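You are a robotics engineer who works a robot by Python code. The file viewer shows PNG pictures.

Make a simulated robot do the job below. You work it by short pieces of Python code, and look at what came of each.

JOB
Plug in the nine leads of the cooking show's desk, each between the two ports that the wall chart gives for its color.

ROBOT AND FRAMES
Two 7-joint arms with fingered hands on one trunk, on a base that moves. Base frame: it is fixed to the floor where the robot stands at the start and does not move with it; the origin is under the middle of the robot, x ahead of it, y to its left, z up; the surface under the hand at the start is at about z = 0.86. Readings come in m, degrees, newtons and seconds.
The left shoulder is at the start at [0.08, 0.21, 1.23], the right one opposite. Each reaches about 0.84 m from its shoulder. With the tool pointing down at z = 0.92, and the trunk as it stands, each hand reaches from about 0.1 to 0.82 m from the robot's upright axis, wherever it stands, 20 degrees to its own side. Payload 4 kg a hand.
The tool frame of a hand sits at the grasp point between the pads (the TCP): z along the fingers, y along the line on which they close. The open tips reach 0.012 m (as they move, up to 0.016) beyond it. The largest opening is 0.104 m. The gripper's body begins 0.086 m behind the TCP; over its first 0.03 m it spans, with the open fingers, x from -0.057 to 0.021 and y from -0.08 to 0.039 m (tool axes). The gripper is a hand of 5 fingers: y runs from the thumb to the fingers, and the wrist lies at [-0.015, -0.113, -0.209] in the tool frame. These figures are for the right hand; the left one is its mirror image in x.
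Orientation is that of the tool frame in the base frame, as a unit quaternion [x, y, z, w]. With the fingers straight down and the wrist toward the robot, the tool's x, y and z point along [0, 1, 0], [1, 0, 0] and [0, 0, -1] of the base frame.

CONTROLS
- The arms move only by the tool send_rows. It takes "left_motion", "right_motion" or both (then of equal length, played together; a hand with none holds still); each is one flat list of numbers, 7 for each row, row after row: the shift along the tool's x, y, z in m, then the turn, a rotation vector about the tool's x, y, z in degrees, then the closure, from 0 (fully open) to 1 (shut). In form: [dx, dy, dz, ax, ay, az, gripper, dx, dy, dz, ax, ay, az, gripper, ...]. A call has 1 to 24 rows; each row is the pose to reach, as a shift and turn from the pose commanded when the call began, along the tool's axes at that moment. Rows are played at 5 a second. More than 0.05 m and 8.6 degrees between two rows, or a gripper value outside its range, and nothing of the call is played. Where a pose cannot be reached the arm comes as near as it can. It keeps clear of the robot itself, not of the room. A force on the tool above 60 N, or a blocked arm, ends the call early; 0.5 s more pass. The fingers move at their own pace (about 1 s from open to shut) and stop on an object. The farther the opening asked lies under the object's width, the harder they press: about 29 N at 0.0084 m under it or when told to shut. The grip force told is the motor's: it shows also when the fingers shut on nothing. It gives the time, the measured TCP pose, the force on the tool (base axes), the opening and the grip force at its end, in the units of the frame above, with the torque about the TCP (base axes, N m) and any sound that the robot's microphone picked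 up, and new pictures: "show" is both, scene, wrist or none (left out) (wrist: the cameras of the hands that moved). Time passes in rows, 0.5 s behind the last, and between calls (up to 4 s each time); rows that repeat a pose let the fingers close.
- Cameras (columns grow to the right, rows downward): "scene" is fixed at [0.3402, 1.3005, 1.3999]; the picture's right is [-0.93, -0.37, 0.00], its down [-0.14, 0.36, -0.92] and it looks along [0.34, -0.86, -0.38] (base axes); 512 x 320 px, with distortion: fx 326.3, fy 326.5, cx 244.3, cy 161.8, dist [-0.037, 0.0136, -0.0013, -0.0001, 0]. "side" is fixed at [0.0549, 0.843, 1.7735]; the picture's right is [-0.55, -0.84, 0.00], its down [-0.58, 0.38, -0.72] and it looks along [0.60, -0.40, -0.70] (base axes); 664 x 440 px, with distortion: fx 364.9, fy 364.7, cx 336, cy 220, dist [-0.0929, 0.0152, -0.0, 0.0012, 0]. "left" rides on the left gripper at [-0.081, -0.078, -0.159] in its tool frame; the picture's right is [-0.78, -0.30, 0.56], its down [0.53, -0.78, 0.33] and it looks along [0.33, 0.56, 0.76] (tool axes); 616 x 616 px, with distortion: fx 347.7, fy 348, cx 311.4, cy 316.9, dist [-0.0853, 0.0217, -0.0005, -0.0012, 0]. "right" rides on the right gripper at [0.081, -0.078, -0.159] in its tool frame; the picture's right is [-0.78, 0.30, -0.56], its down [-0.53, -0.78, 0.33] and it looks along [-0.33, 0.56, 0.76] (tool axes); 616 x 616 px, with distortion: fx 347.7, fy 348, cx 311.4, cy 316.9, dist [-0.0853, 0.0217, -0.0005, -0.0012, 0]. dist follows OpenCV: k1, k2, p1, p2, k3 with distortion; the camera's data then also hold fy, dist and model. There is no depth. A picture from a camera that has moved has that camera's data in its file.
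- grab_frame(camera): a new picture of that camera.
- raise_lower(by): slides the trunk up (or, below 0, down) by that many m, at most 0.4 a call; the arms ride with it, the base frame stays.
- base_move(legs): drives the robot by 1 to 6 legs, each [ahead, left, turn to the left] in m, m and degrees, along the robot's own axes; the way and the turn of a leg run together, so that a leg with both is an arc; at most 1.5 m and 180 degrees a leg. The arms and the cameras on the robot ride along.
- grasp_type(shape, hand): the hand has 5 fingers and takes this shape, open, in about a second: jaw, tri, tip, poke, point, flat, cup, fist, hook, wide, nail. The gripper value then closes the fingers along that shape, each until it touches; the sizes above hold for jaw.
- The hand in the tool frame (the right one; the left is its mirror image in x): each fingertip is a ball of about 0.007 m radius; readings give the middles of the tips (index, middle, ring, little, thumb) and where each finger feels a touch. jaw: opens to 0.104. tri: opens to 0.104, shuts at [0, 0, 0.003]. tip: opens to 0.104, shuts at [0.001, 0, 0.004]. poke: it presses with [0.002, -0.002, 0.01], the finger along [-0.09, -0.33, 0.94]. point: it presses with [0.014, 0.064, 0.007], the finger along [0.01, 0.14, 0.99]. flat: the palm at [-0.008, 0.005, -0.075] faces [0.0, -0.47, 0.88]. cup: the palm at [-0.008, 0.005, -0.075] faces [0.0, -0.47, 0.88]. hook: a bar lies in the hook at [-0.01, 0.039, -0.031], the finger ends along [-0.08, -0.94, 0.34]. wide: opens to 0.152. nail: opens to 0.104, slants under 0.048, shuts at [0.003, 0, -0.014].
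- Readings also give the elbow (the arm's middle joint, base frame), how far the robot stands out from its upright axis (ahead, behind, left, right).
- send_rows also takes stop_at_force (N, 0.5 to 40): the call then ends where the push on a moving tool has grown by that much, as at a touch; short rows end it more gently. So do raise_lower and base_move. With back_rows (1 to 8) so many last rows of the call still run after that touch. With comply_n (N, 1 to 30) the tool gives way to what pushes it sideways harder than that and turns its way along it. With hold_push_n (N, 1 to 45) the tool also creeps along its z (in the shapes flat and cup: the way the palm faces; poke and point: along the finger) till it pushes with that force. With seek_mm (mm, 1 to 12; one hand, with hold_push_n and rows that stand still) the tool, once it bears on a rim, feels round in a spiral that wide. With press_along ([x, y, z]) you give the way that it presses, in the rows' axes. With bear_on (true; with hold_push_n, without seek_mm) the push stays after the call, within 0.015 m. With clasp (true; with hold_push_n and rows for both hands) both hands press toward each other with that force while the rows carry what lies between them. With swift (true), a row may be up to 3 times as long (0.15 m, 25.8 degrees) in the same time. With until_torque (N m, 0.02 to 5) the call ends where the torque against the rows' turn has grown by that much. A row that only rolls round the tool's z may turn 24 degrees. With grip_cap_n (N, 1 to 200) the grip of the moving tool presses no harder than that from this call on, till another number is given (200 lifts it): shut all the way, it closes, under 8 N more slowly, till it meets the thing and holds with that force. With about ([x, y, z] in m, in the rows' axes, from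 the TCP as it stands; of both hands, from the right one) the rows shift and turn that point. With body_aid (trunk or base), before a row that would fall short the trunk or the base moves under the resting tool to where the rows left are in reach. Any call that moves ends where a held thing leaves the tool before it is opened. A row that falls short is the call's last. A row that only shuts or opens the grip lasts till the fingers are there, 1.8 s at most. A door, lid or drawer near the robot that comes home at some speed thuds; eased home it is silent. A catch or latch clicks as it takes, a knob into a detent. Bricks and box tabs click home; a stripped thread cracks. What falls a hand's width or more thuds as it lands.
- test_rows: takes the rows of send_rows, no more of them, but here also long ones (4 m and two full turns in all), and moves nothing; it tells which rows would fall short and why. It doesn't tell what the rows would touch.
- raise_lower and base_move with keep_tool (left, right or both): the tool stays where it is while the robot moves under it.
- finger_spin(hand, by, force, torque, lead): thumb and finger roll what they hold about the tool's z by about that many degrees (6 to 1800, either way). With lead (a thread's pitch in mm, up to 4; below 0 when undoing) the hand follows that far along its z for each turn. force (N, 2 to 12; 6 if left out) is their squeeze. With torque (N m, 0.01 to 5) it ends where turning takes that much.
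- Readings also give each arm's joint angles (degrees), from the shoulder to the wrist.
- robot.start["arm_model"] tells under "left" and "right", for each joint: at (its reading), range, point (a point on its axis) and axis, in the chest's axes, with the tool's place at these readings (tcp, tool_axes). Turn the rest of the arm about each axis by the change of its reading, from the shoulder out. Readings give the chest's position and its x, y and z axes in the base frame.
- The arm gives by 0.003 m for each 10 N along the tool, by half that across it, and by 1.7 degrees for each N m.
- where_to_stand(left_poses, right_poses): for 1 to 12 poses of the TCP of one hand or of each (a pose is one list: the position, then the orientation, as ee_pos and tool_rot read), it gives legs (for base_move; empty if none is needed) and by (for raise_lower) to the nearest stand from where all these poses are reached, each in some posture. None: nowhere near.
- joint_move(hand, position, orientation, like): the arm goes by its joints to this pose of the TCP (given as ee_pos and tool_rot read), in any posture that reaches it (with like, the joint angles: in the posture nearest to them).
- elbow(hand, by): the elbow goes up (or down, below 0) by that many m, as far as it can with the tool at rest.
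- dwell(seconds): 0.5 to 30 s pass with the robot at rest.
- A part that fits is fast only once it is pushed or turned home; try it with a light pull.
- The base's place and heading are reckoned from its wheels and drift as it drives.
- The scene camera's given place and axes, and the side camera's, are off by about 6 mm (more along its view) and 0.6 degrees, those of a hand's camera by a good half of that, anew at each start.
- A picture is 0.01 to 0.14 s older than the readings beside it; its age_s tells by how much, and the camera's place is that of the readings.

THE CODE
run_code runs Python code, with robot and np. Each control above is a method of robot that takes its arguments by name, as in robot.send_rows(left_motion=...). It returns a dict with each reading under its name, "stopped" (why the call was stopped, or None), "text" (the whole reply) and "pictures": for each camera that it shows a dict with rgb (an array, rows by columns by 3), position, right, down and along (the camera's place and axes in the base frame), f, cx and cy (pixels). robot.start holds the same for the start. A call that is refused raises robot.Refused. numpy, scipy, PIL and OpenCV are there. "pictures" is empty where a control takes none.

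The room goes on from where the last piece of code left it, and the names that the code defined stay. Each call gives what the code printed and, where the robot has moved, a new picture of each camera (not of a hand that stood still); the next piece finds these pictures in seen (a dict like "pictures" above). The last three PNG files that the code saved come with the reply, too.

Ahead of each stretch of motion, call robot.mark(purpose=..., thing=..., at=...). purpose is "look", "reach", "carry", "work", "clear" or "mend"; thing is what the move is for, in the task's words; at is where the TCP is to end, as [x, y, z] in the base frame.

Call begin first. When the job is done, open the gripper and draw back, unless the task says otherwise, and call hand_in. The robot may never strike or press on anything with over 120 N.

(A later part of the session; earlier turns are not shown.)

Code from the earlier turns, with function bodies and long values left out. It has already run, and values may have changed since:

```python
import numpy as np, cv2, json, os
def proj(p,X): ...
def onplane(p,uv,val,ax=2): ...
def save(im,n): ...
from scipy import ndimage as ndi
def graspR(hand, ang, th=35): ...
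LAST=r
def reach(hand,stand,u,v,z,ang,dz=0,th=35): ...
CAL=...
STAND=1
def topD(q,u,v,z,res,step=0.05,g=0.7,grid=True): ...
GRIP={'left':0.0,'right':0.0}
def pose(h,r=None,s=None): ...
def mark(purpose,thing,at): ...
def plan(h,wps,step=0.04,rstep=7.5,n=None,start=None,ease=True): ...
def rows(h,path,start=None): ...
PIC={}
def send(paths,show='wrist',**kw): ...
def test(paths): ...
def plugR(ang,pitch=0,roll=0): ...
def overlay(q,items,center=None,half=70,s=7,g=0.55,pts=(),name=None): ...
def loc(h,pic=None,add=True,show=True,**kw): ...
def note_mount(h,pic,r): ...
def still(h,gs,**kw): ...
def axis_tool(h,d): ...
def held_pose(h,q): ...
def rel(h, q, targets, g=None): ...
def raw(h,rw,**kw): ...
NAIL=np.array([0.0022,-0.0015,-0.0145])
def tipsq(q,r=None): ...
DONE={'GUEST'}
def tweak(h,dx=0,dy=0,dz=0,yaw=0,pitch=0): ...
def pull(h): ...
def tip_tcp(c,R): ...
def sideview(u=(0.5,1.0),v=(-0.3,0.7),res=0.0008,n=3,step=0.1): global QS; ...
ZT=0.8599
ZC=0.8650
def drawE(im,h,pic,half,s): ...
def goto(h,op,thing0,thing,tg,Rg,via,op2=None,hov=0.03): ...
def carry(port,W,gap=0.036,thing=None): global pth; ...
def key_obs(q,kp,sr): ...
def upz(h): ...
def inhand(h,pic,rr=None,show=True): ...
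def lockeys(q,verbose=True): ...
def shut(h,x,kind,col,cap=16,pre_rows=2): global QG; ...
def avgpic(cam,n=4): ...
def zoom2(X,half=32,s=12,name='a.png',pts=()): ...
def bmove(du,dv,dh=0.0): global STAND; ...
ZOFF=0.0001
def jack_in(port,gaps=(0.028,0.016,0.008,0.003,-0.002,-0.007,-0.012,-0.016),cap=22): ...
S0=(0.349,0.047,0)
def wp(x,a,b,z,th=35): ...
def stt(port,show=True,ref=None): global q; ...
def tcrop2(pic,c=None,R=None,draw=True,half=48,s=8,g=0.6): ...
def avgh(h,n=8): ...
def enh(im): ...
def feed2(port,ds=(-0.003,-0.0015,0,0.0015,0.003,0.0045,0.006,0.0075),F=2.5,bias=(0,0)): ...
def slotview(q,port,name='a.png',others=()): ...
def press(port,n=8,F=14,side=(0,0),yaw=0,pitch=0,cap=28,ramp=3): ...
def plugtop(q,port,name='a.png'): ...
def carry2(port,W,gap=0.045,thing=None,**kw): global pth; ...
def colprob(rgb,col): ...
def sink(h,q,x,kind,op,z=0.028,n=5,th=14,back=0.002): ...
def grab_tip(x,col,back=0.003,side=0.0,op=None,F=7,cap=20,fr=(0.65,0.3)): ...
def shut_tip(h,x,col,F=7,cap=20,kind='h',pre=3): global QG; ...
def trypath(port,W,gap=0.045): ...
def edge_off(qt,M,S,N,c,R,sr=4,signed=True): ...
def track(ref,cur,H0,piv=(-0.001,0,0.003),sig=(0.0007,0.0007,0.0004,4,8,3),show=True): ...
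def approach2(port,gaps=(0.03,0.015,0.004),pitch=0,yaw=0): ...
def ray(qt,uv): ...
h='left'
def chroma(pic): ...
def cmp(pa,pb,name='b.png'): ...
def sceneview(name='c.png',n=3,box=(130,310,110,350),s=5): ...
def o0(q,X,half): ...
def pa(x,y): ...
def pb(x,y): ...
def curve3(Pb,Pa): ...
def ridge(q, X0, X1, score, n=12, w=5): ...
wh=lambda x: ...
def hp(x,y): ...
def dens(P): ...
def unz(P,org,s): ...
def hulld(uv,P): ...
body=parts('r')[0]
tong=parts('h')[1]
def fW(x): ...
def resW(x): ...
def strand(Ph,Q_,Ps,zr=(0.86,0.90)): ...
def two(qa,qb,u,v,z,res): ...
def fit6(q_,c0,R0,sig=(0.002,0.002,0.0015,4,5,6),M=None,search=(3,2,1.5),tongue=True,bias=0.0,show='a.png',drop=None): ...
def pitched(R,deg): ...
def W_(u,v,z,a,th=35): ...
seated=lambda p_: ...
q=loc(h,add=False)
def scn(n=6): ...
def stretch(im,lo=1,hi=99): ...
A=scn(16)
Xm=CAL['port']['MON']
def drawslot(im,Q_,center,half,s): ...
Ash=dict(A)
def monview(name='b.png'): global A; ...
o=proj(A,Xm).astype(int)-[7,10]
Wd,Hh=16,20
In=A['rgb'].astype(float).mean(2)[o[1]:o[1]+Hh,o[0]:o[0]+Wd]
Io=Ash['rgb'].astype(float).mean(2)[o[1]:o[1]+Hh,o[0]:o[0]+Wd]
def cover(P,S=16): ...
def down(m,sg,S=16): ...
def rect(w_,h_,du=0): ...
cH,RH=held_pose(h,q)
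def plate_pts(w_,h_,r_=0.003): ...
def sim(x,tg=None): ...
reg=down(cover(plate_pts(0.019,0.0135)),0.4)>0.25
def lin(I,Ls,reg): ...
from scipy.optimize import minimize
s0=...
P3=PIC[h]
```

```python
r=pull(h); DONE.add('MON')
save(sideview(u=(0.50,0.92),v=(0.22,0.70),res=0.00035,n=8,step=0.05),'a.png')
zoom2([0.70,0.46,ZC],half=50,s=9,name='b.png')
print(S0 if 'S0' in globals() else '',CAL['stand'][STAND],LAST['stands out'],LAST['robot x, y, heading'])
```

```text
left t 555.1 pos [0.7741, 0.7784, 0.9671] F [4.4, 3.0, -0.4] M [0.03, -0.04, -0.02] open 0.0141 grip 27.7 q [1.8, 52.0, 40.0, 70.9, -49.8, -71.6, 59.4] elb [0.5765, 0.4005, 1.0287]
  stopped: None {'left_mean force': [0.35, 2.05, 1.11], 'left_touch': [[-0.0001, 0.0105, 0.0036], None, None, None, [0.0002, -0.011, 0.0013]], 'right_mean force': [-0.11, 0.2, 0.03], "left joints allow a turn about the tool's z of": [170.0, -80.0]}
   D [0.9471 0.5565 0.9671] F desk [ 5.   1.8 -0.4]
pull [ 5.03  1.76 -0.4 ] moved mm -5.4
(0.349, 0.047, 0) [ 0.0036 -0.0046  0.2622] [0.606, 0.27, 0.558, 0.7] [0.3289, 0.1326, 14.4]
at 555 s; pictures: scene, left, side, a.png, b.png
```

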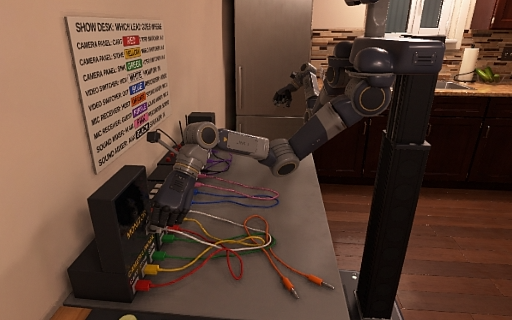

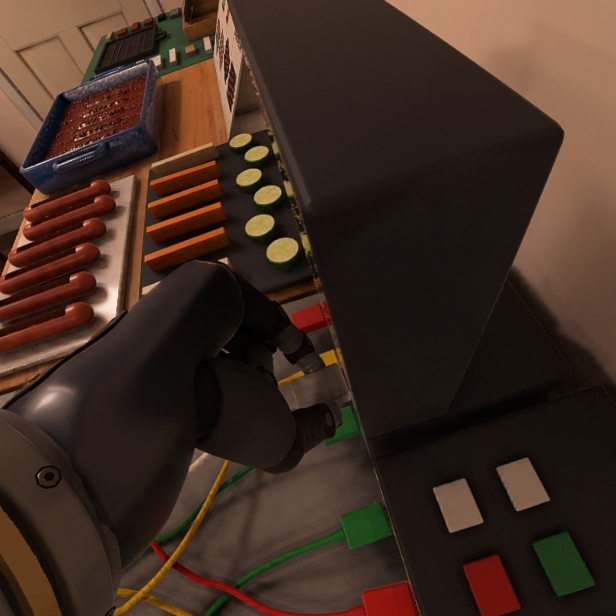

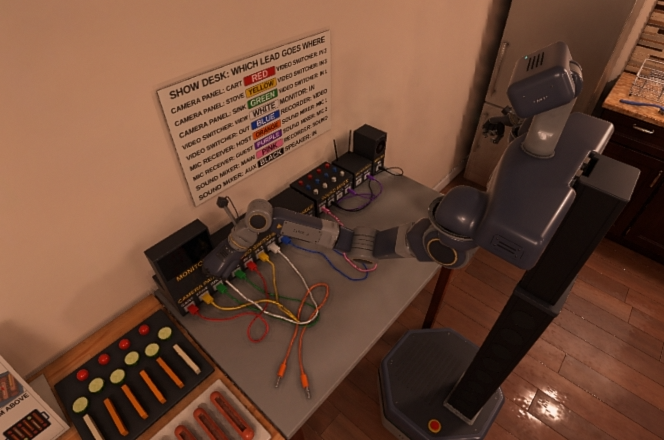

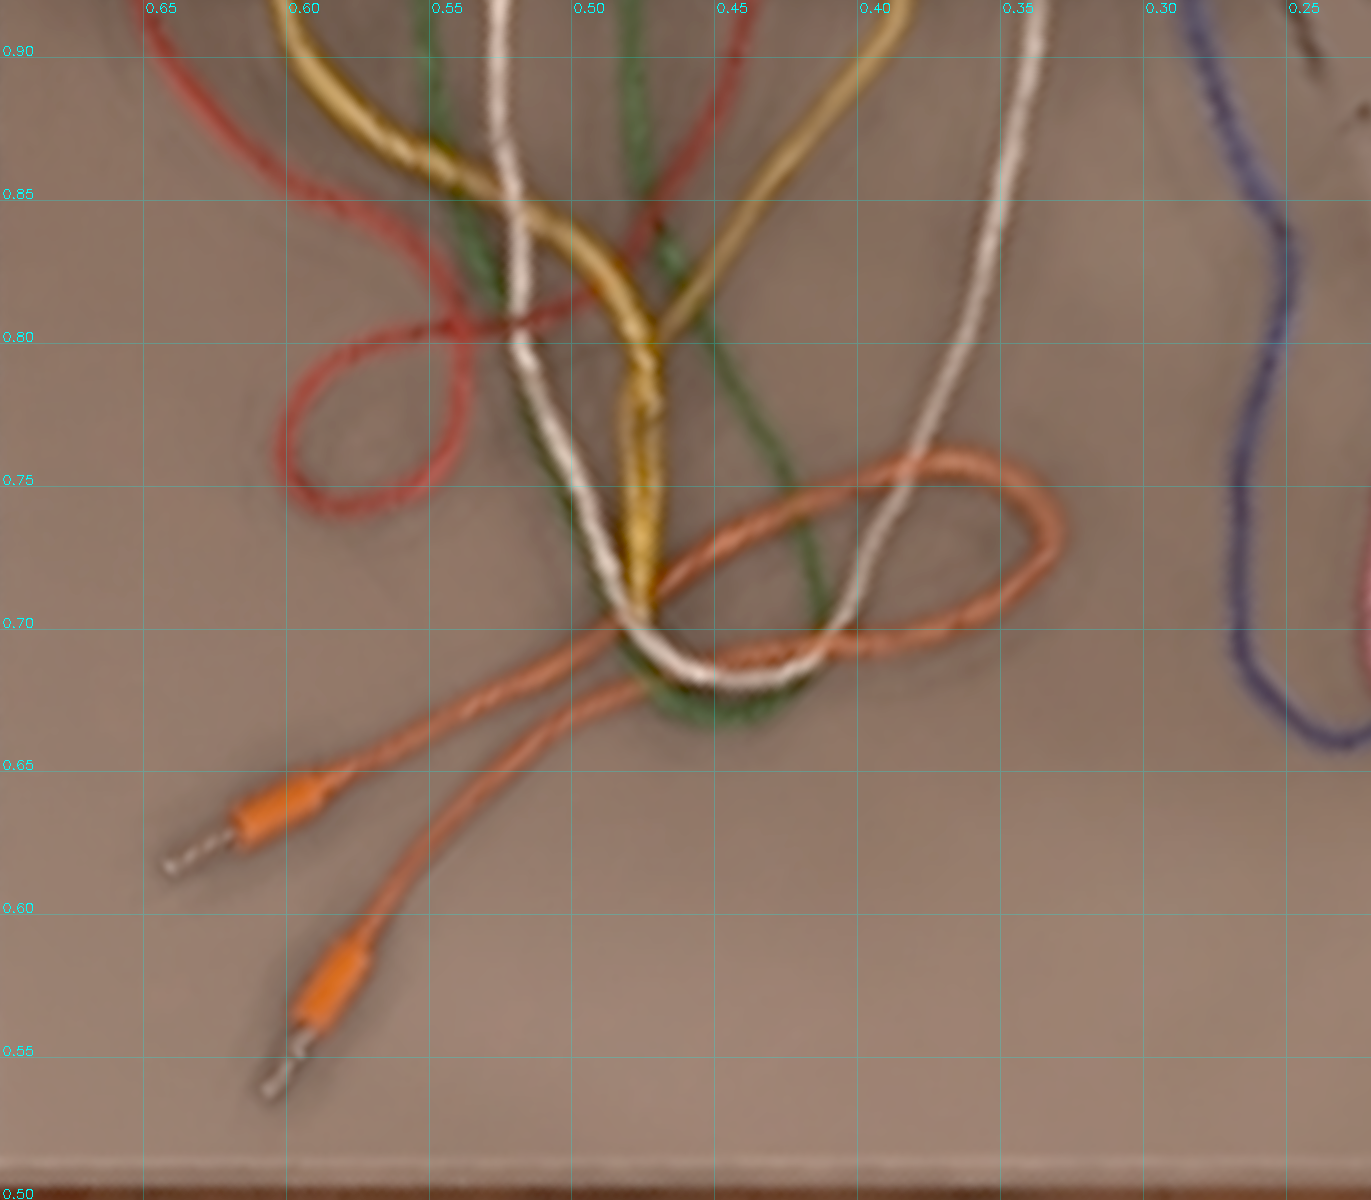

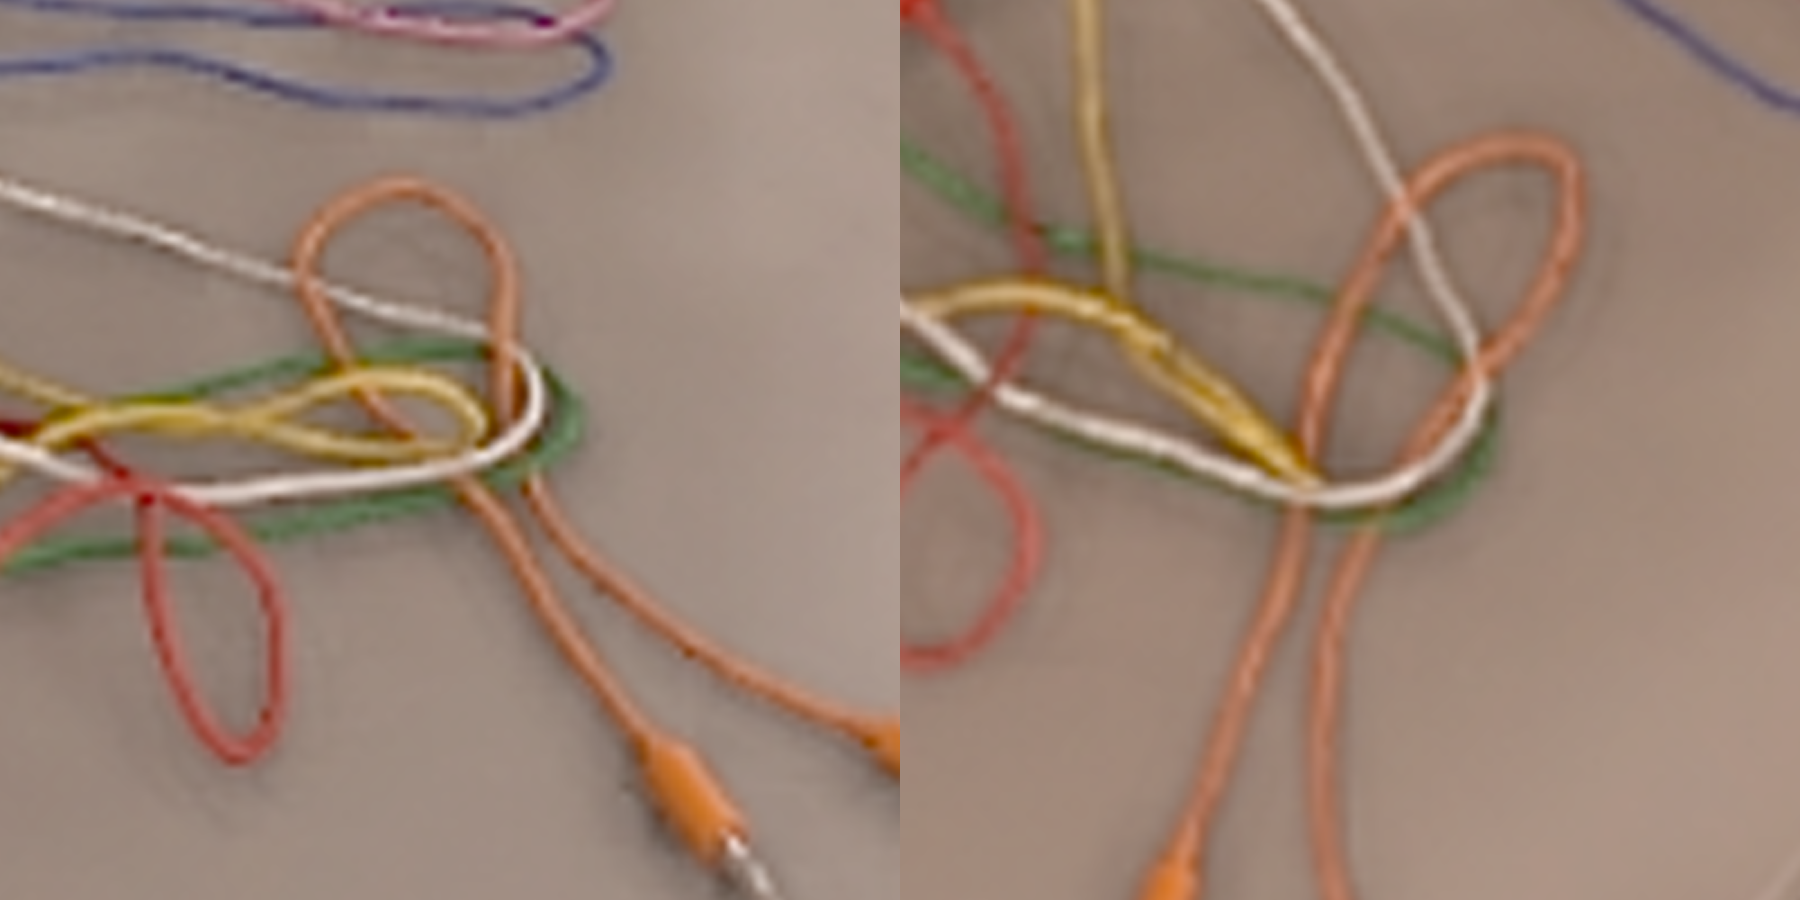

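```python
A=avgpic('scene',8); B=avgpic('side',8)
oa,ob=o0(A,[0.70,0.46,ZC],50),o0(B,[0.70,0.46,ZC],50)
pa=lambda P:unz(P,oa,9); pb=lambda P:unz(np.array(P)-[900,0],ob,9)
def c3(Pb,Pa,zr=(0.85,0.92)):
    Ca=dens(pa(Pa)); out=[]
    for p in pb(Pb):
        zs=np.linspace(*zr,281); X=np.array([onplane(B,p,z) for z in zs]); d=np.linalg.norm(proj(A,X)[:,None]-Ca[None],axis=2).min(1); i=d.argmin(); out.append(X[i]); print('  ',X[i].round(4),'h %.1f'%((X[i][2]-ZT)*1e3),d[i].round(2))
    return np.array(out)
print('O1 strand'); _=c3([(1320,390),(1350,300),(1405,205),(1450,162),(1500,143)],[(400,425),(345,365),(308,295),(305,250),(330,212),(370,188),(405,183)])
print('O2 strand'); _=c3([(1550,150),(1574,200),(1560,265),(1520,335),(1450,410)],[(370,188),(405,183),(445,195),(480,228),(503,280),(506,350),(505,420)])
print('jacks/legs on desk'); _=c3([(1275,610),(1240,700),(1200,810)],[(470,490),(520,560),(570,650),(640,740)]); _=c3([(1335,610),(1323,720),(1330,850)],[(535,490),(570,555),(680,645),(800,710),(880,738)])
S_=(0.349,0.047,0)
for (u,v) in [(0.745,0.345),(0.70,0.24),(0.66,0.13),(0.63,0.02),(0.63,-0.05)]:
    print(u,v,'R14',[(a,reach('right',S_,u,v,0.885,a,th=14)) for a in (-20,0,20,35,50,65)],'L35',[(a,reach('left',S_,u,v,0.885,a)) for a in (-60,-30,0,20,45,60)])
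for (u,v) in [(0.62,0.35),(0.62,0.30),(0.62,0.24),(0.58,0.3)]:
    print(u,v,[(a,reach('right',S_,u,v,0.868,a,th=14)) for a in (60,75,90,105,120,135)])
print(pose('right')[0],LAST['right_joint angles'],LAST['right_fingertips'],LAST['right_opening'],NAIL)
```

```text
O1 strand
   [0.7216 0.4545 0.876 ] h 16.1 0.01
   [0.739  0.4239 0.8745] h 14.6 0.01
   [0.7522 0.3852 0.8735] h 13.6 0.02
   [0.7422 0.373  0.894 ] h 34.1 0.0
   [0.7419 0.3501 0.8812] h 21.3 0.01
O2 strand
   [0.7261 0.3426 0.884 ] h 24.1 0.01
   [0.7072 0.3516 0.883 ] h 23.1 0.03
   [0.6951 0.3717 0.8798] h 19.9 0.01
   [0.6891 0.3973 0.8748] h 14.9 0.01
   [0.6872 0.4316 0.8738] h 13.9 0.02
jacks/legs on desk
   [0.6789 0.5161 0.8728] h 12.9 0.03
   [0.6668 0.5426 0.8702] h 10.4 0.03
   [0.65   0.5745 0.8715] h 11.6 0.02
   [0.6673 0.5027 0.8688] h 8.9 0.03
   [0.6447 0.5303 0.8688] h 8.9 0.03
   [0.6142 0.5577 0.8702] h 10.3 0.02
0.745 0.345 R14 [(-20, -1), (0, -1), (20, -1), (35, -1), (50, 18), (65, 31)] L35 [(-60, 30), (-30, 21), (0, 26), (20, 15), (45, 15), (60, 24)]
0.7 0.24 R14 [(-20, -1), (0, 7), (20, 13), (35, 13), (50, 14), (65, 18)] L35 [(-60, 16), (-30, 16), (0, 26), (20, -1), (45, 13), (60, 19)]
0.66 0.13 R14 [(-20, 11), (0, 2), (20, 1), (35, 0), (50, 4), (65, 11)] L35 [(-60, 14), (-30, 23), (0, -1), (20, -1), (45, 11), (60, 9)]
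0.63 0.02 R14 [(-20, -1), (0, -1), (20, -1), (35, -1), (50, 5), (65, 21)] L35 [(-60, 25), (-30, -1), (0, -1), (20, -1), (45, 5), (60, 4)]
0.63 -0.05 R14 [(-20, -1), (0, -1), (20, -1), (35, 21), (50, 16), (65, 11)] L35 [(-60, 24), (-30, -1), (0, -1), (20, 0), (45, 0), (60, -1)]
0.62 0.35 [(60, 18), (75, 22), (90, 28), (105, 35), (120, 42), (135, 48)]
0.62 0.3 [(60, 13), (75, 18), (90, 25), (105, 33), (120, 40), (135, 44)]
0.62 0.24 [(60, 9), (75, 15), (90, 23), (105, 32), (120, 38), (135, 41)]
0.58 0.3 [(60, 9), (75, 14), (90, 21), (105, 29), (120, 37), (135, 42)]
[ 0.6602 -0.5744  0.9851] [68.3, 43.9, 10.8, 82.7, 29.2, -105.8, -30.0] [[0.0022, 0.0184, -0.0148], [-0.0082, -0.0044, -0.0468], [-0.0259, -0.0066, -0.0545], [-0.0362, -0.0084, -0.062], [0.0016, -0.0169, -0.0145]] 0.0211 [ 0.0022 -0.0015 -0.0145]
at 555 s; pictures: none, as the robot has not moved
```

```python
def WL(u,v,z,a,th=35,g=1): Rg=graspR('left',a,th); return (tip_tcp([u,v,ZT+z],Rg),Rg,g)
def tst(way,hh='left',n=22):
    p_=plan(hh,way,n=n,ease=False); t_=robot.test_rows(**{hh+'_motion':rows(hh,p_)})['text']; return t_.split('\n'+hh+' fingertips')[0][:520]
pre_=[WL(0.90,0.53,0.135,8,28),WL(0.79,0.41,0.09,35),WL(0.742,0.352,0.02,48)]
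for nm,way in [('a',[WL(0.70,0.24,0.03,55),WL(0.63,0.12,0.04,62),WL(0.59,0.0,0.025,68)]),
               ('b',[WL(0.70,0.24,0.03,60,45),WL(0.63,0.12,0.04,70,50),WL(0.59,0.0,0.03,80,50)]),
               ('c',[WL(0.70,0.24,0.03,45,45),WL(0.64,0.12,0.04,45,50),WL(0.60,0.0,0.03,45,50)])]:
    print(nm,tst(pre_+way))
print(LAST['trunk travel left (down, up)'])
```

```text
a left hand would fall short: row 19, 20, 21, 22 (row 19: joint 6, 7 at its end (1 is at the shoulder); short by 0.013 m and 1.0 degrees; another posture of the arm reaches the last pose; with body_aid the robot looks for a place from which the rows are in reach)
b left hand would fall short: row 17, 18, 19, 20, 21, 22 (row 17: joint 6, 7 at its end (1 is at the shoulder); short by 0.03 m and 2.0 degrees; another posture of the arm reaches the last pose; with body_aid the robot looks for a place from which the rows are in reach)
c left hand would fall short: row 17, 18, 19, 20, 21, 22 (row 17: joint 1, 6 at its end (1 is at the shoulder); short by 0.034 m and 1.0 degrees; another posture of the arm reaches the last pose; with body_aid the robot looks for a place from which the rows are in reach)
[-0.599, 0.241]
at 555 s; pictures: scene, side
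```

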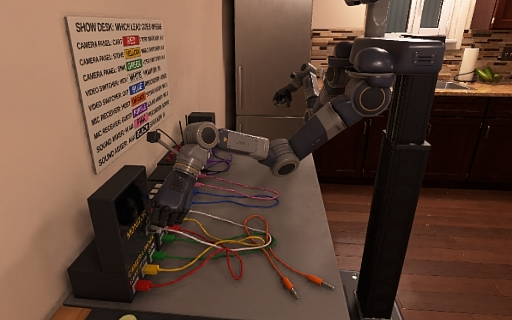

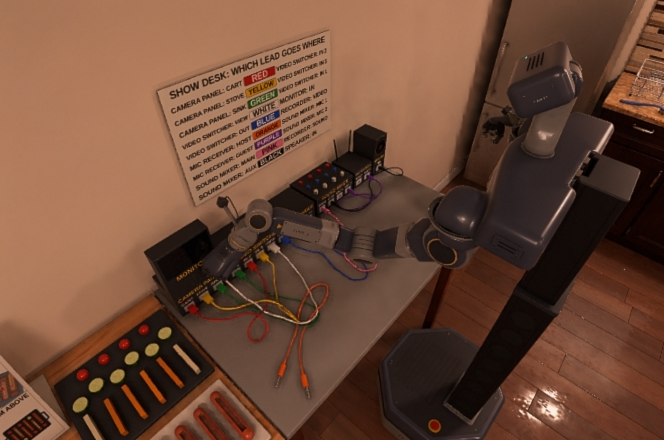

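```python
def WL(u,v,z,a,th=35,roll=0,g=1): Rg=plugR(a,0,roll)@graspR('left',0,th); return (tip_tcp([u,v,ZT+z],Rg),Rg,g)
for nm,way in [('a',[WL(0.70,0.24,0.035,50,28,-10),WL(0.63,0.12,0.045,50,20,-20),WL(0.59,0.0,0.03,50,15,-25)]),
               ('b',[WL(0.70,0.24,0.035,40,28,-10),WL(0.63,0.12,0.045,30,20,-20),WL(0.59,0.0,0.03,20,15,-25)]),
               ('c',[WL(0.70,0.24,0.035,60,28,-10),WL(0.63,0.12,0.045,70,20,-20),WL(0.59,0.0,0.03,75,15,-28)]),
               ('d',[WL(0.70,0.24,0.035,55,28,-5),WL(0.63,0.12,0.045,60,18,-12),WL(0.59,0.0,0.03,60,8,-18)])]:
    print(nm,tst(pre_+way))
```

```text
a left hand would fall short: row 18, 19, 20, 21, 22 (row 18: joint 1, 6 at its end (1 is at the shoulder); short by 0.033 m and 3.0 degrees; another posture of the arm reaches the last pose; with body_aid the robot looks for a place from which the rows are in reach)
b left hand would fall short: row 17, 18, 19, 20, 21, 22 (row 17: the arm would meet the robot's body; short by 0.021 m and 3.0 degrees; another posture of the arm reaches the last pose; with body_aid the robot looks for a place from which the rows are in reach)
c left hand would fall short: row 19, 20, 21, 22 (row 19: joint 1, 6 at its end (1 is at the shoulder); short by 0.008 m and 1.0 degrees; another posture of the arm reaches the last pose; with body_aid the robot looks for a place from which the rows are in reach)
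d left hand would fall short: row 21, 22 (row 21: the arm would meet the robot's body; short by 0.031 m and 3.0 degrees; another posture of the arm reaches the last pose; with body_aid the robot looks for a place from which the rows are in reach)
at 555 s; pictures: scene, side
```

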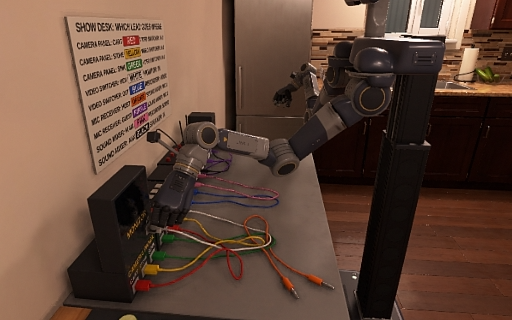

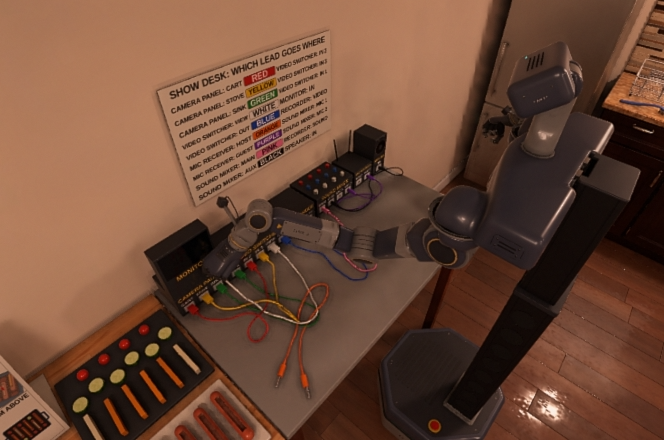

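```python
for nm,a0,th0,r0,a1,th1,r1 in [('a',85,25,0,75,12,-15),('b',85,20,-5,85,15,-20),('c',80,20,0,65,10,-15),('d',90,25,-5,90,20,-25),('e',85,18,0,80,5,-10)]:
    pre_=[WL(0.90,0.53,0.135,8,26),WL(0.77,0.43,0.10,50,26),WL(0.697,0.378,0.055,a0,th0,r0),WL(0.692,0.378,0.01,a0,th0,r0)]
    way=[WL(0.65,0.335,0.025,a0,th0,r0),WL(0.61,0.24,0.035,(a0+a1)/2,(th0+th1)/2,(r0+r1)/2),WL(0.59,0.10,0.035,a1,th1,r1),WL(0.585,0.02,0.02,a1,th1,r1)]
    print(nm,tst(pre_+way,n=24))
```

```text
a left hand would fall short: row 23, 24 (row 23: the arm would meet the robot's body; short by 0.006 m and 0.0 degrees; another posture of the arm reaches the last pose; with body_aid the robot looks for a place from which the rows are in reach)
b left hand would fall short: row 22, 23, 24 (row 22: the arm would meet the robot's body; short by 0.027 m and 1.0 degrees; another posture of the arm reaches the last pose; with body_aid the robot looks for a place from which the rows are in reach)
c left hand would fall short: row 22, 23, 24 (row 22: the arm would meet the robot's body; short by 0.025 m and 2.0 degrees; another posture of the arm reaches the last pose; with body_aid the robot looks for a place from which the rows are in reach)
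d left hand would fall short: row 21, 22, 23, 24 (row 21: joint 7 at its end (1 is at the shoulder); short by 0.037 m and 3.0 degrees; another posture of the arm reaches the last pose; with body_aid the robot looks for a place from which the rows are in reach)
e left hand would fall short: row 24 (row 24: joint 7 at its end (1 is at the shoulder); short by 0.009 m and 1.0 degrees; another posture of the arm reaches the last pose; with body_aid the robot looks for a place from which the rows are in reach)
at 555 s; pictures: scene, side
```

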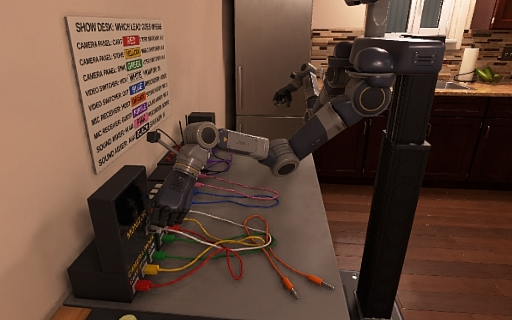

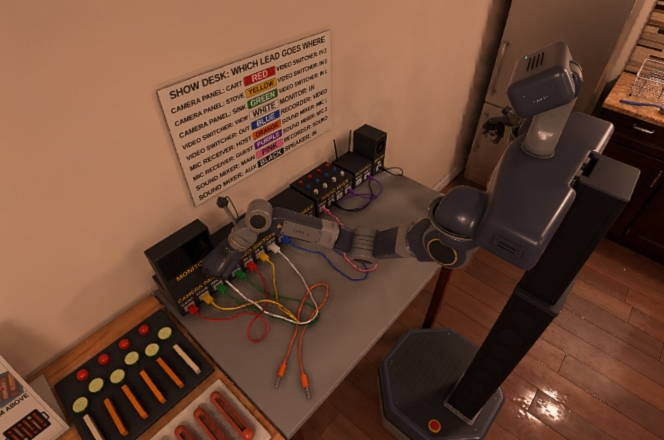

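```python
tg,Rg,_=WL(0.697,0.374,0.012,85,18,0)
via=[WL(0.89,0.525,0.14,10,24)[:2],WL(0.77,0.43,0.11,52,22)[:2]]
q=goto(h,0.027,'white lead','orange lead',tg,Rg,via,op2=0.022,hov=0.045)
avgh(h,4); q=loc(h,add=False); Q6=q
save(topD(q,(0.60,0.82),(0.29,0.56),ZT+0.012,0.00025,step=0.02),'a.png')
zoom2([0.71,0.39,ZC+0.005],half=36,s=12,name='b.png')
```

```text
left t 557.9 pos [0.764, 0.776, 0.9903] F [-0.3, -0.3, -0.4] M [0.0, 0.03, 0.01] open 0.0288 grip 0.0 q [1.7, 53.5, 39.7, 74.1, -49.5, -75.3, 56.3] elb [0.5814, 0.4071, 1.0315]
  stopped: None {"left joints allow a turn about the tool's z of": [180.0, -90.0]}
   D [0.9368 0.5568 0.9903] err mm [-2.4  0.3 -0.8] deg [-0.5  0.   0.1] rows 4
left t 560.9 pos [0.5811, 0.5359, 0.9203] F [-0.3, -0.2, -0.1] M [-0.01, 0.0, 0.01] open 0.0225 grip 0.2 q [-41.9, 52.6, 76.1, 92.3, -93.3, -113.4, 127.4] elb [0.552, 0.2269, 1.0402]
  stopped: None {"left joints allow a turn about the tool's z of": [290.0, -70.0]}
   D [0.6979 0.3723 0.9203] err mm [ 1.7 -0.6 -0.1] deg [ 0.4 -0.2 -0. ] rows 13
left 2 
   view shift mm [0. 0. 0.] deg [0. 0. 0.]
left 2 
   view shift mm [0. 0. 0.] deg [0. 0. 0.]
at 561 s; pictures: scene, left, side, a.png, b.png
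```

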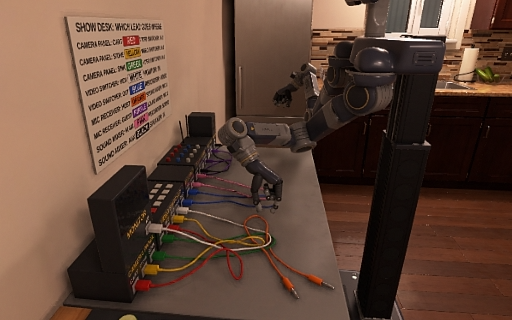

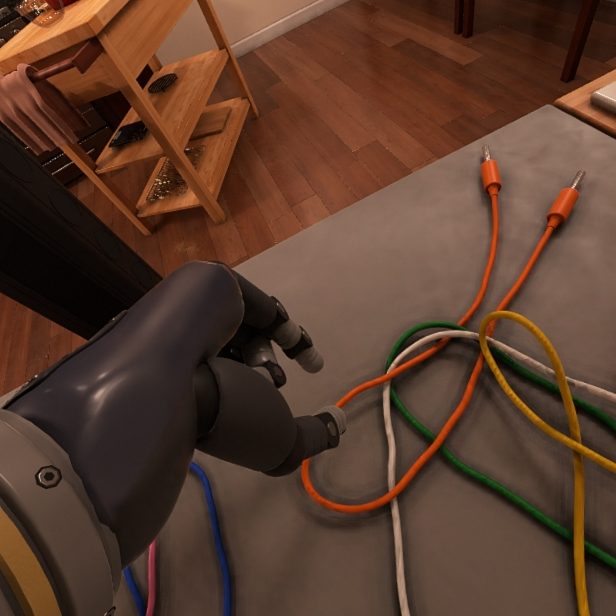

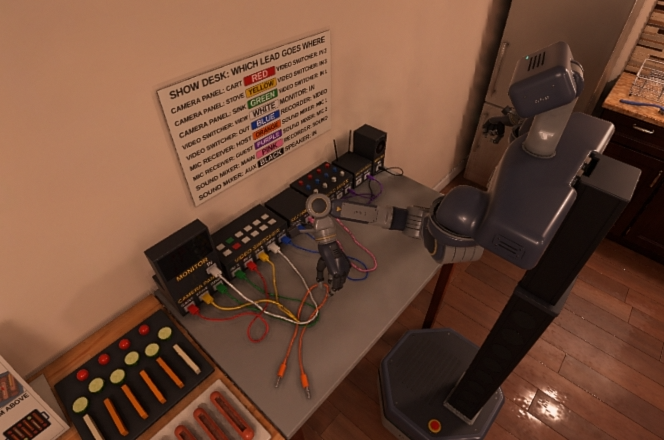

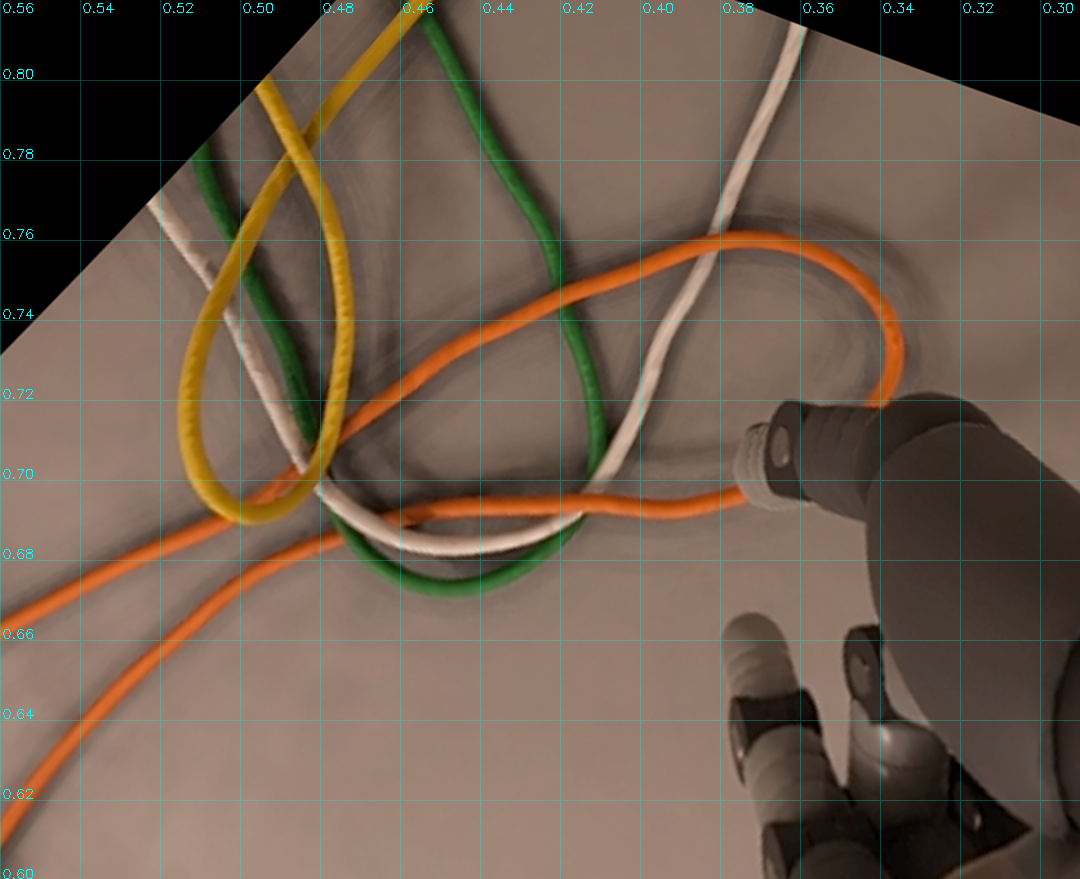

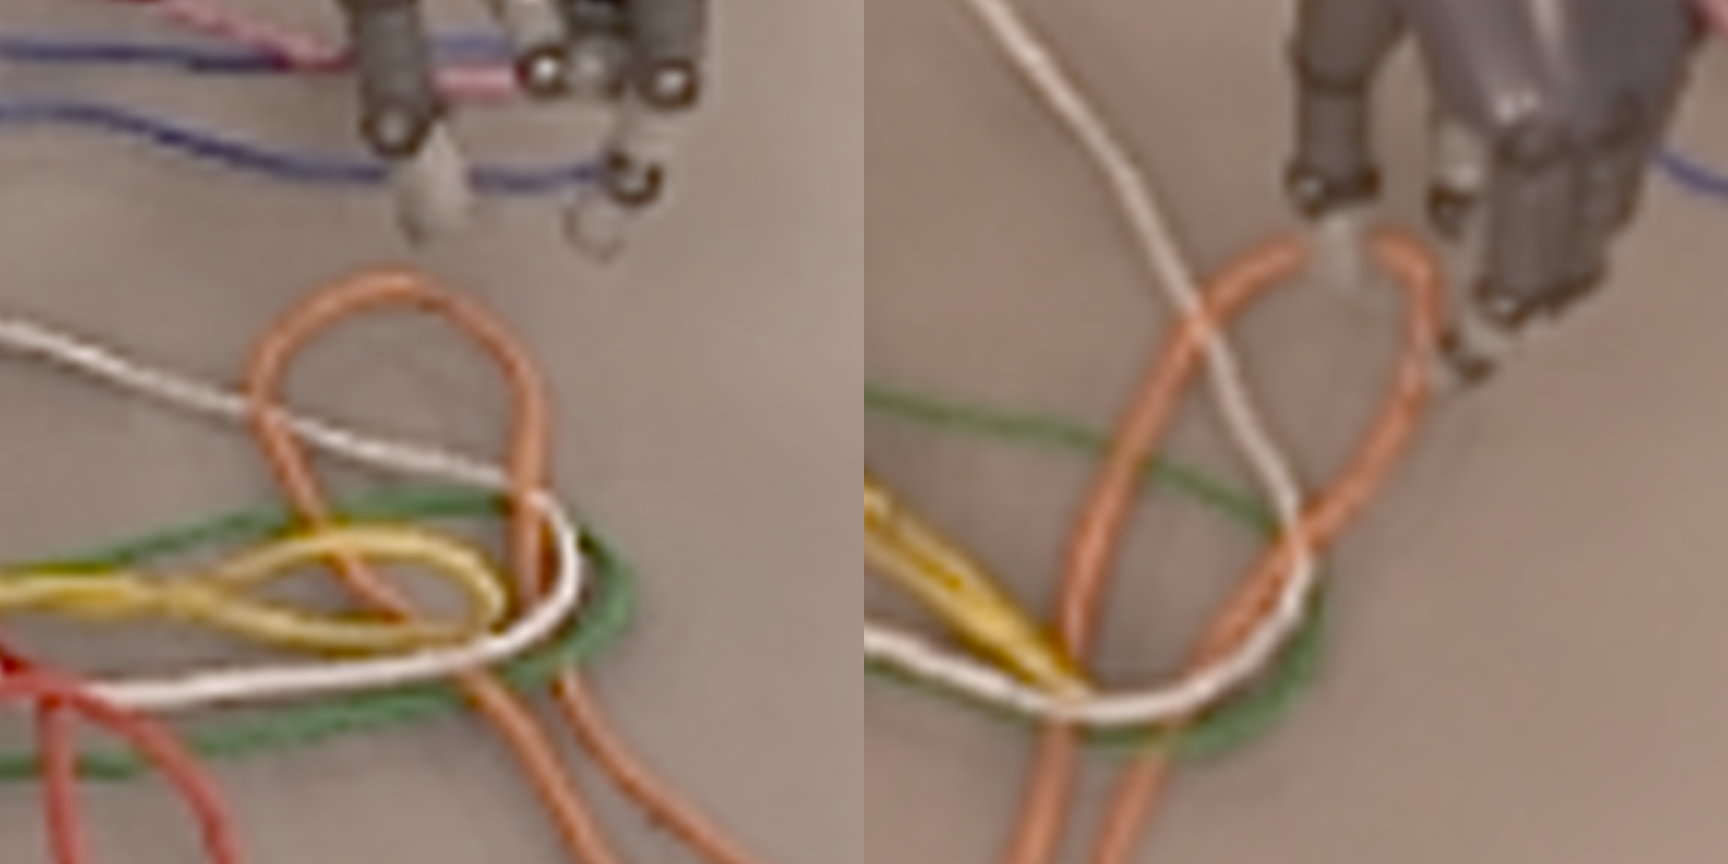

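```python
g=GRIP[h]
T=[WL(0.6965,0.376,z,87,18)[:2] for z in (0.045,0.028,0.016,0.0105)]
rw=rel(h,q,T,g); print(robot.test_rows(left_motion=rw)['text'][:100])
r=raw(h,rw)
r=still(h,[g,1,1,1],hold_push_n=3,press_along=axis_tool(h,[0,0,-1]),grip_cap_n=14); note_mount(h,PIC[h],r); avgh(h,3); q=loc(h,add=False)
print(r['left_fingertips'],r.get('left_touch'))
overlay(q,[],center=np.array([0.696,0.380,0.872]),half=70,s=7,name='a.png',pts=tipsq(q))
zoom2([0.70,0.38,ZC+0.01],half=28,s=14,name='b.png')
```

```text
every row is in reach
left fingertips at the last pose, as now bent (base frame): [[0.56, 0.535, 0.8
left t 562.1 pos [0.578, 0.5382, 0.8729] F [0.6, 0.6, 0.5] M [-0.06, 0.01, -0.01] open 0.0228 grip 0.1 q [-42.4, 57.7, 90.0, 87.5, -96.3, -102.0, 134.5] elb [0.5658, 0.2188, 1.064]
  stopped: None {'left_touch': [None, None, None, None, [0.0064, -0.0209, 0.0113]], "left joints allow a turn about the tool's z of": [300.0, -60.0]}
   D [0.6955 0.3754 0.8729] F desk [0.7 0.4 0.5]
left t 564.4 pos [0.5779, 0.5382, 0.873] F [1.0, 0.7, 1.6] M [0.0, -0.02, 0.0] open 0.0001 grip 13.4 q [-42.4, 57.6, 89.9, 87.5, -96.3, -102.1, 134.5] elb [0.5659, 0.2178, 1.0633]
  stopped: None {'left_mean force': [0.56, 0.43, 2.08], 'left_touch': [None, None, None, None, [0.0049, -0.0083, 0.012]], 'right_mean force': [0.08, 0.04, 0.13], "left joints allow a turn about the tool's z of": [300.0, -60.0]}
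   D [0.6954 0.3754 0.873 ] tips [-0.0019, 0.004, 0.004] [-0.0015, -0.0072, 0.0044]
left 2 
   view shift mm [0. 0. 0.] deg [0. 0. 0.]
[[-0.0019, 0.004, 0.004], [0.0089, -0.0027, -0.0532], [0.0251, -0.0072, -0.0605], [0.0355, -0.0077, -0.0671], [-0.0015, -0.0072, 0.0044]] [None, None, None, None, [0.0049, -0.0083, 0.012]]
crop origin 256 314 scale 7
at 564 s; pictures: scene, left, side, a.png, b.png
```

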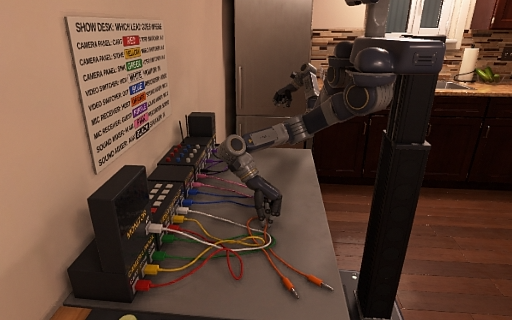

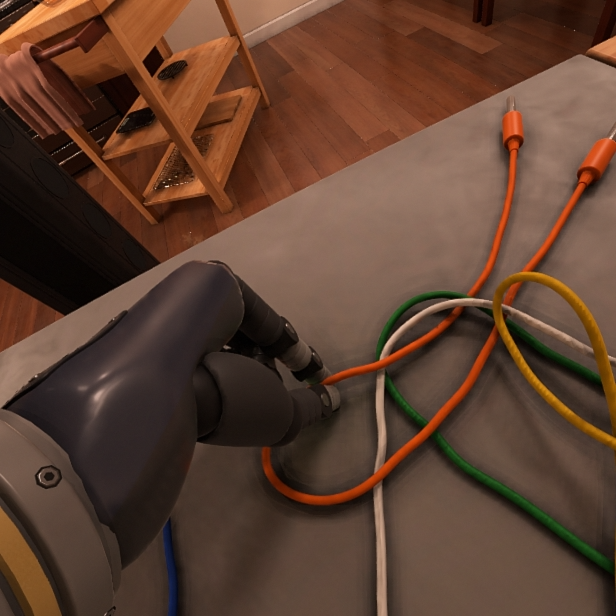

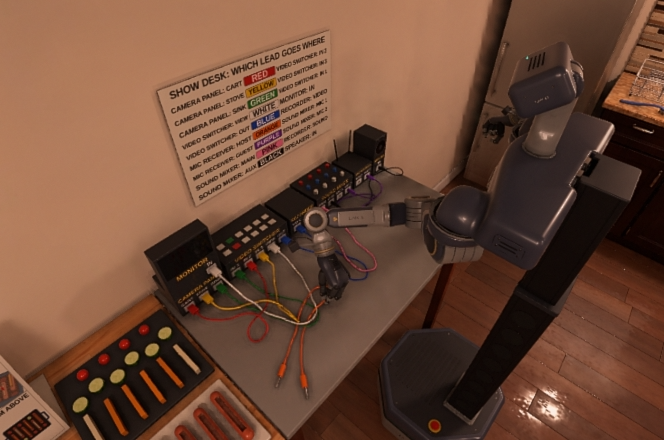

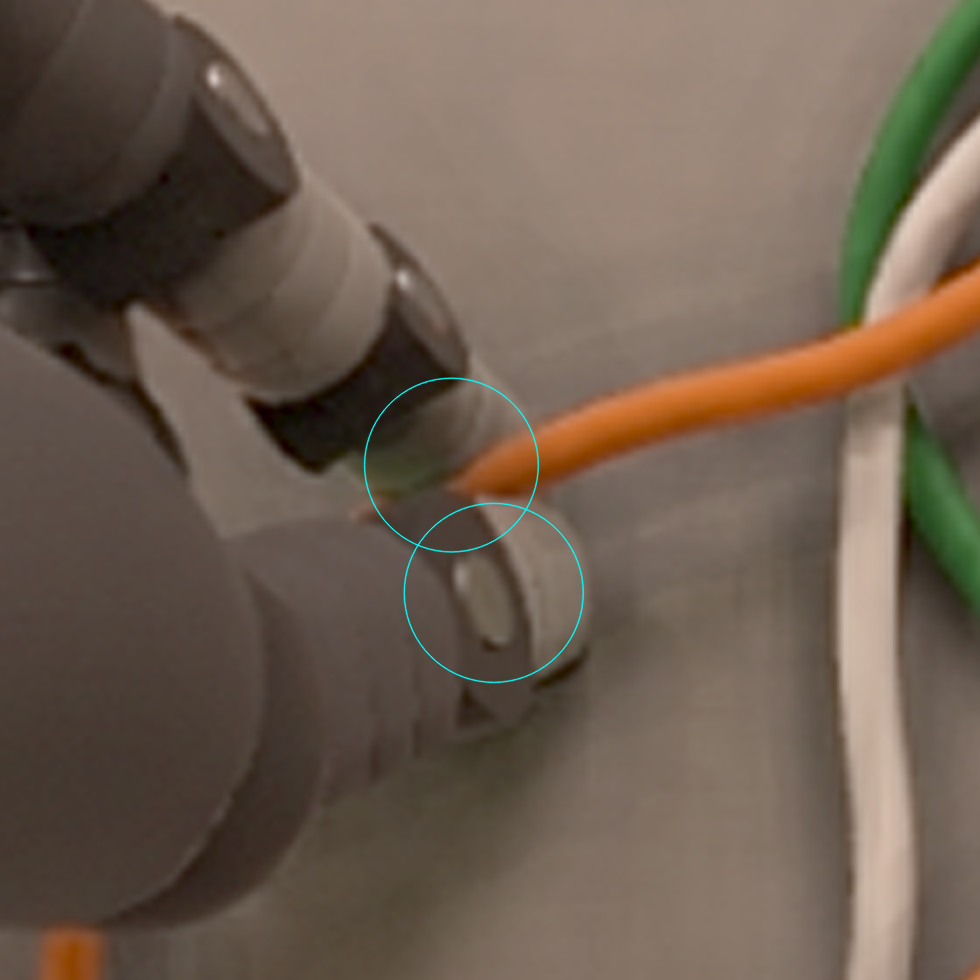

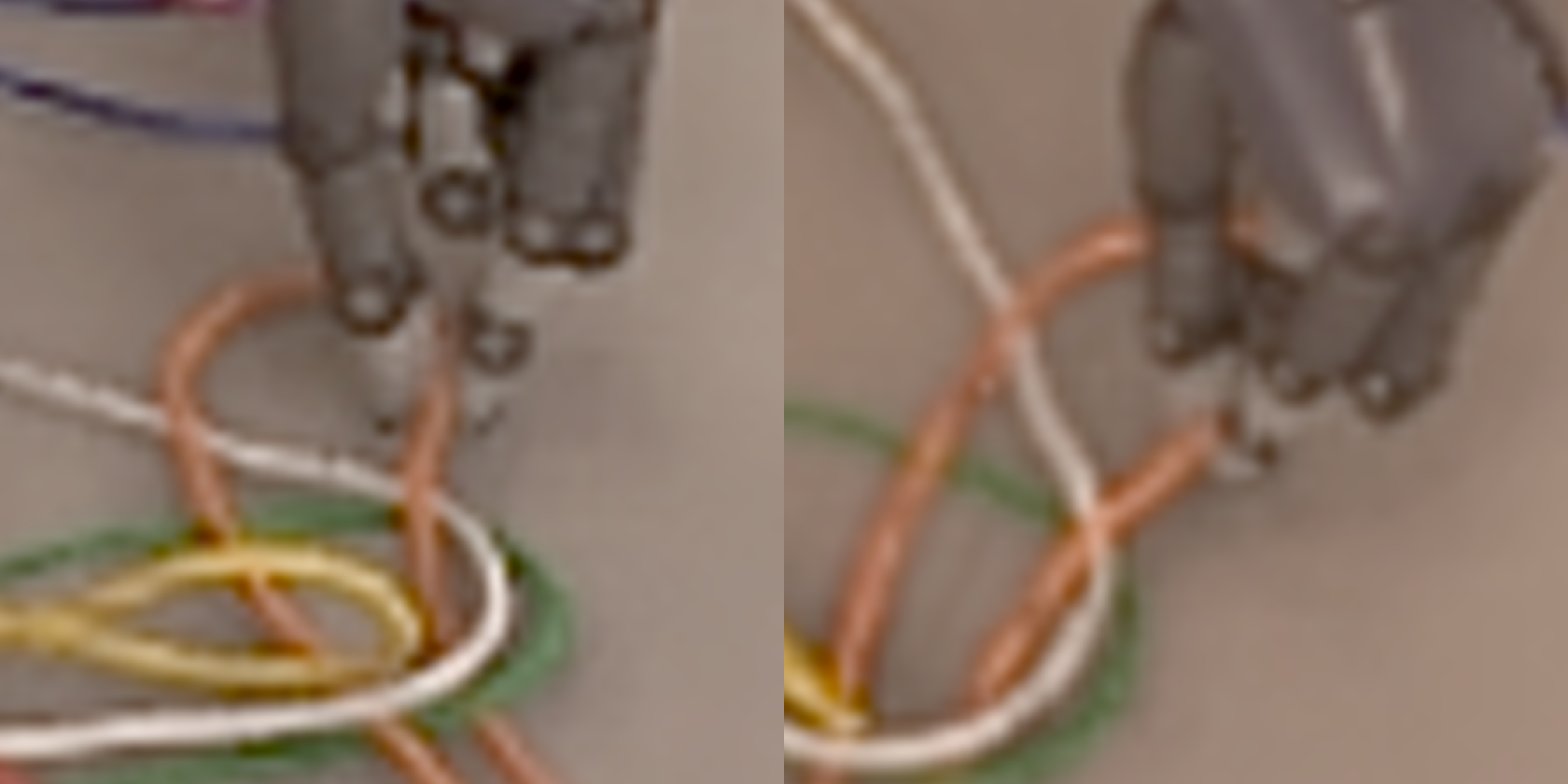

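```python
way=[WL(0.688,0.369,0.017,86,18),WL(0.655,0.335,0.026,85,16,-2),WL(0.626,0.265,0.028,83,13,-5)]
pth=plan(h,way,step=0.022); _=test({h:pth})
mark('work','orange lead, draw it out of the other leads',WL(0.60,0.06,0.02,80,5,-10)[0])
r=send({h:pth}); note_mount(h,PIC[h],r); q=loc(h,add=False); print(r['left_fingertips'],r.get('left_touch'))
save(sideview(u=(0.50,0.92),v=(0.10,0.70),res=0.0005,n=4,step=0.05),'a.png')
```

```text
every row is in reach
left fingertips at the last pose, as now bent (base frame): [[0.535, 0.414, 0.887], [0.54, 0.392, 0.941], [0.546, 0.375, 0.946], [0.548, 0.363, 0.949], [0.546, 0.415, 0.888]]
left t 566.5 pos [0.5385, 0.4126, 0.89] F [-0.2, -0.7, -0.8] M [0.02, 0.0, 0.01] open 0.0001 grip 6.5 q [-71.9, 68.1, 103.7, 109.8, -95.8, -99.1, 135.9] elb [0.4852, 0.1091, 1.1196]
  stopped: None {"left joints allow a turn about the tool's z of": [60.0, -140.0]}
   D [0.6248 0.2643 0.89  ] err mm [-0.1 -0.  -1.4] deg [-0.2 -0.   0.3] rows 8
left 2 
   view shift mm [0. 0. 0.] deg [0. 0. 0.]
[[-0.0029, 0.004, 0.0035], [0.0077, -0.0028, -0.0586], [0.0255, -0.0052, -0.0658], [0.0368, -0.0057, -0.0699], [-0.0024, -0.008, 0.0041]] None
at 566 s; pictures: scene, left, side, a.png
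```

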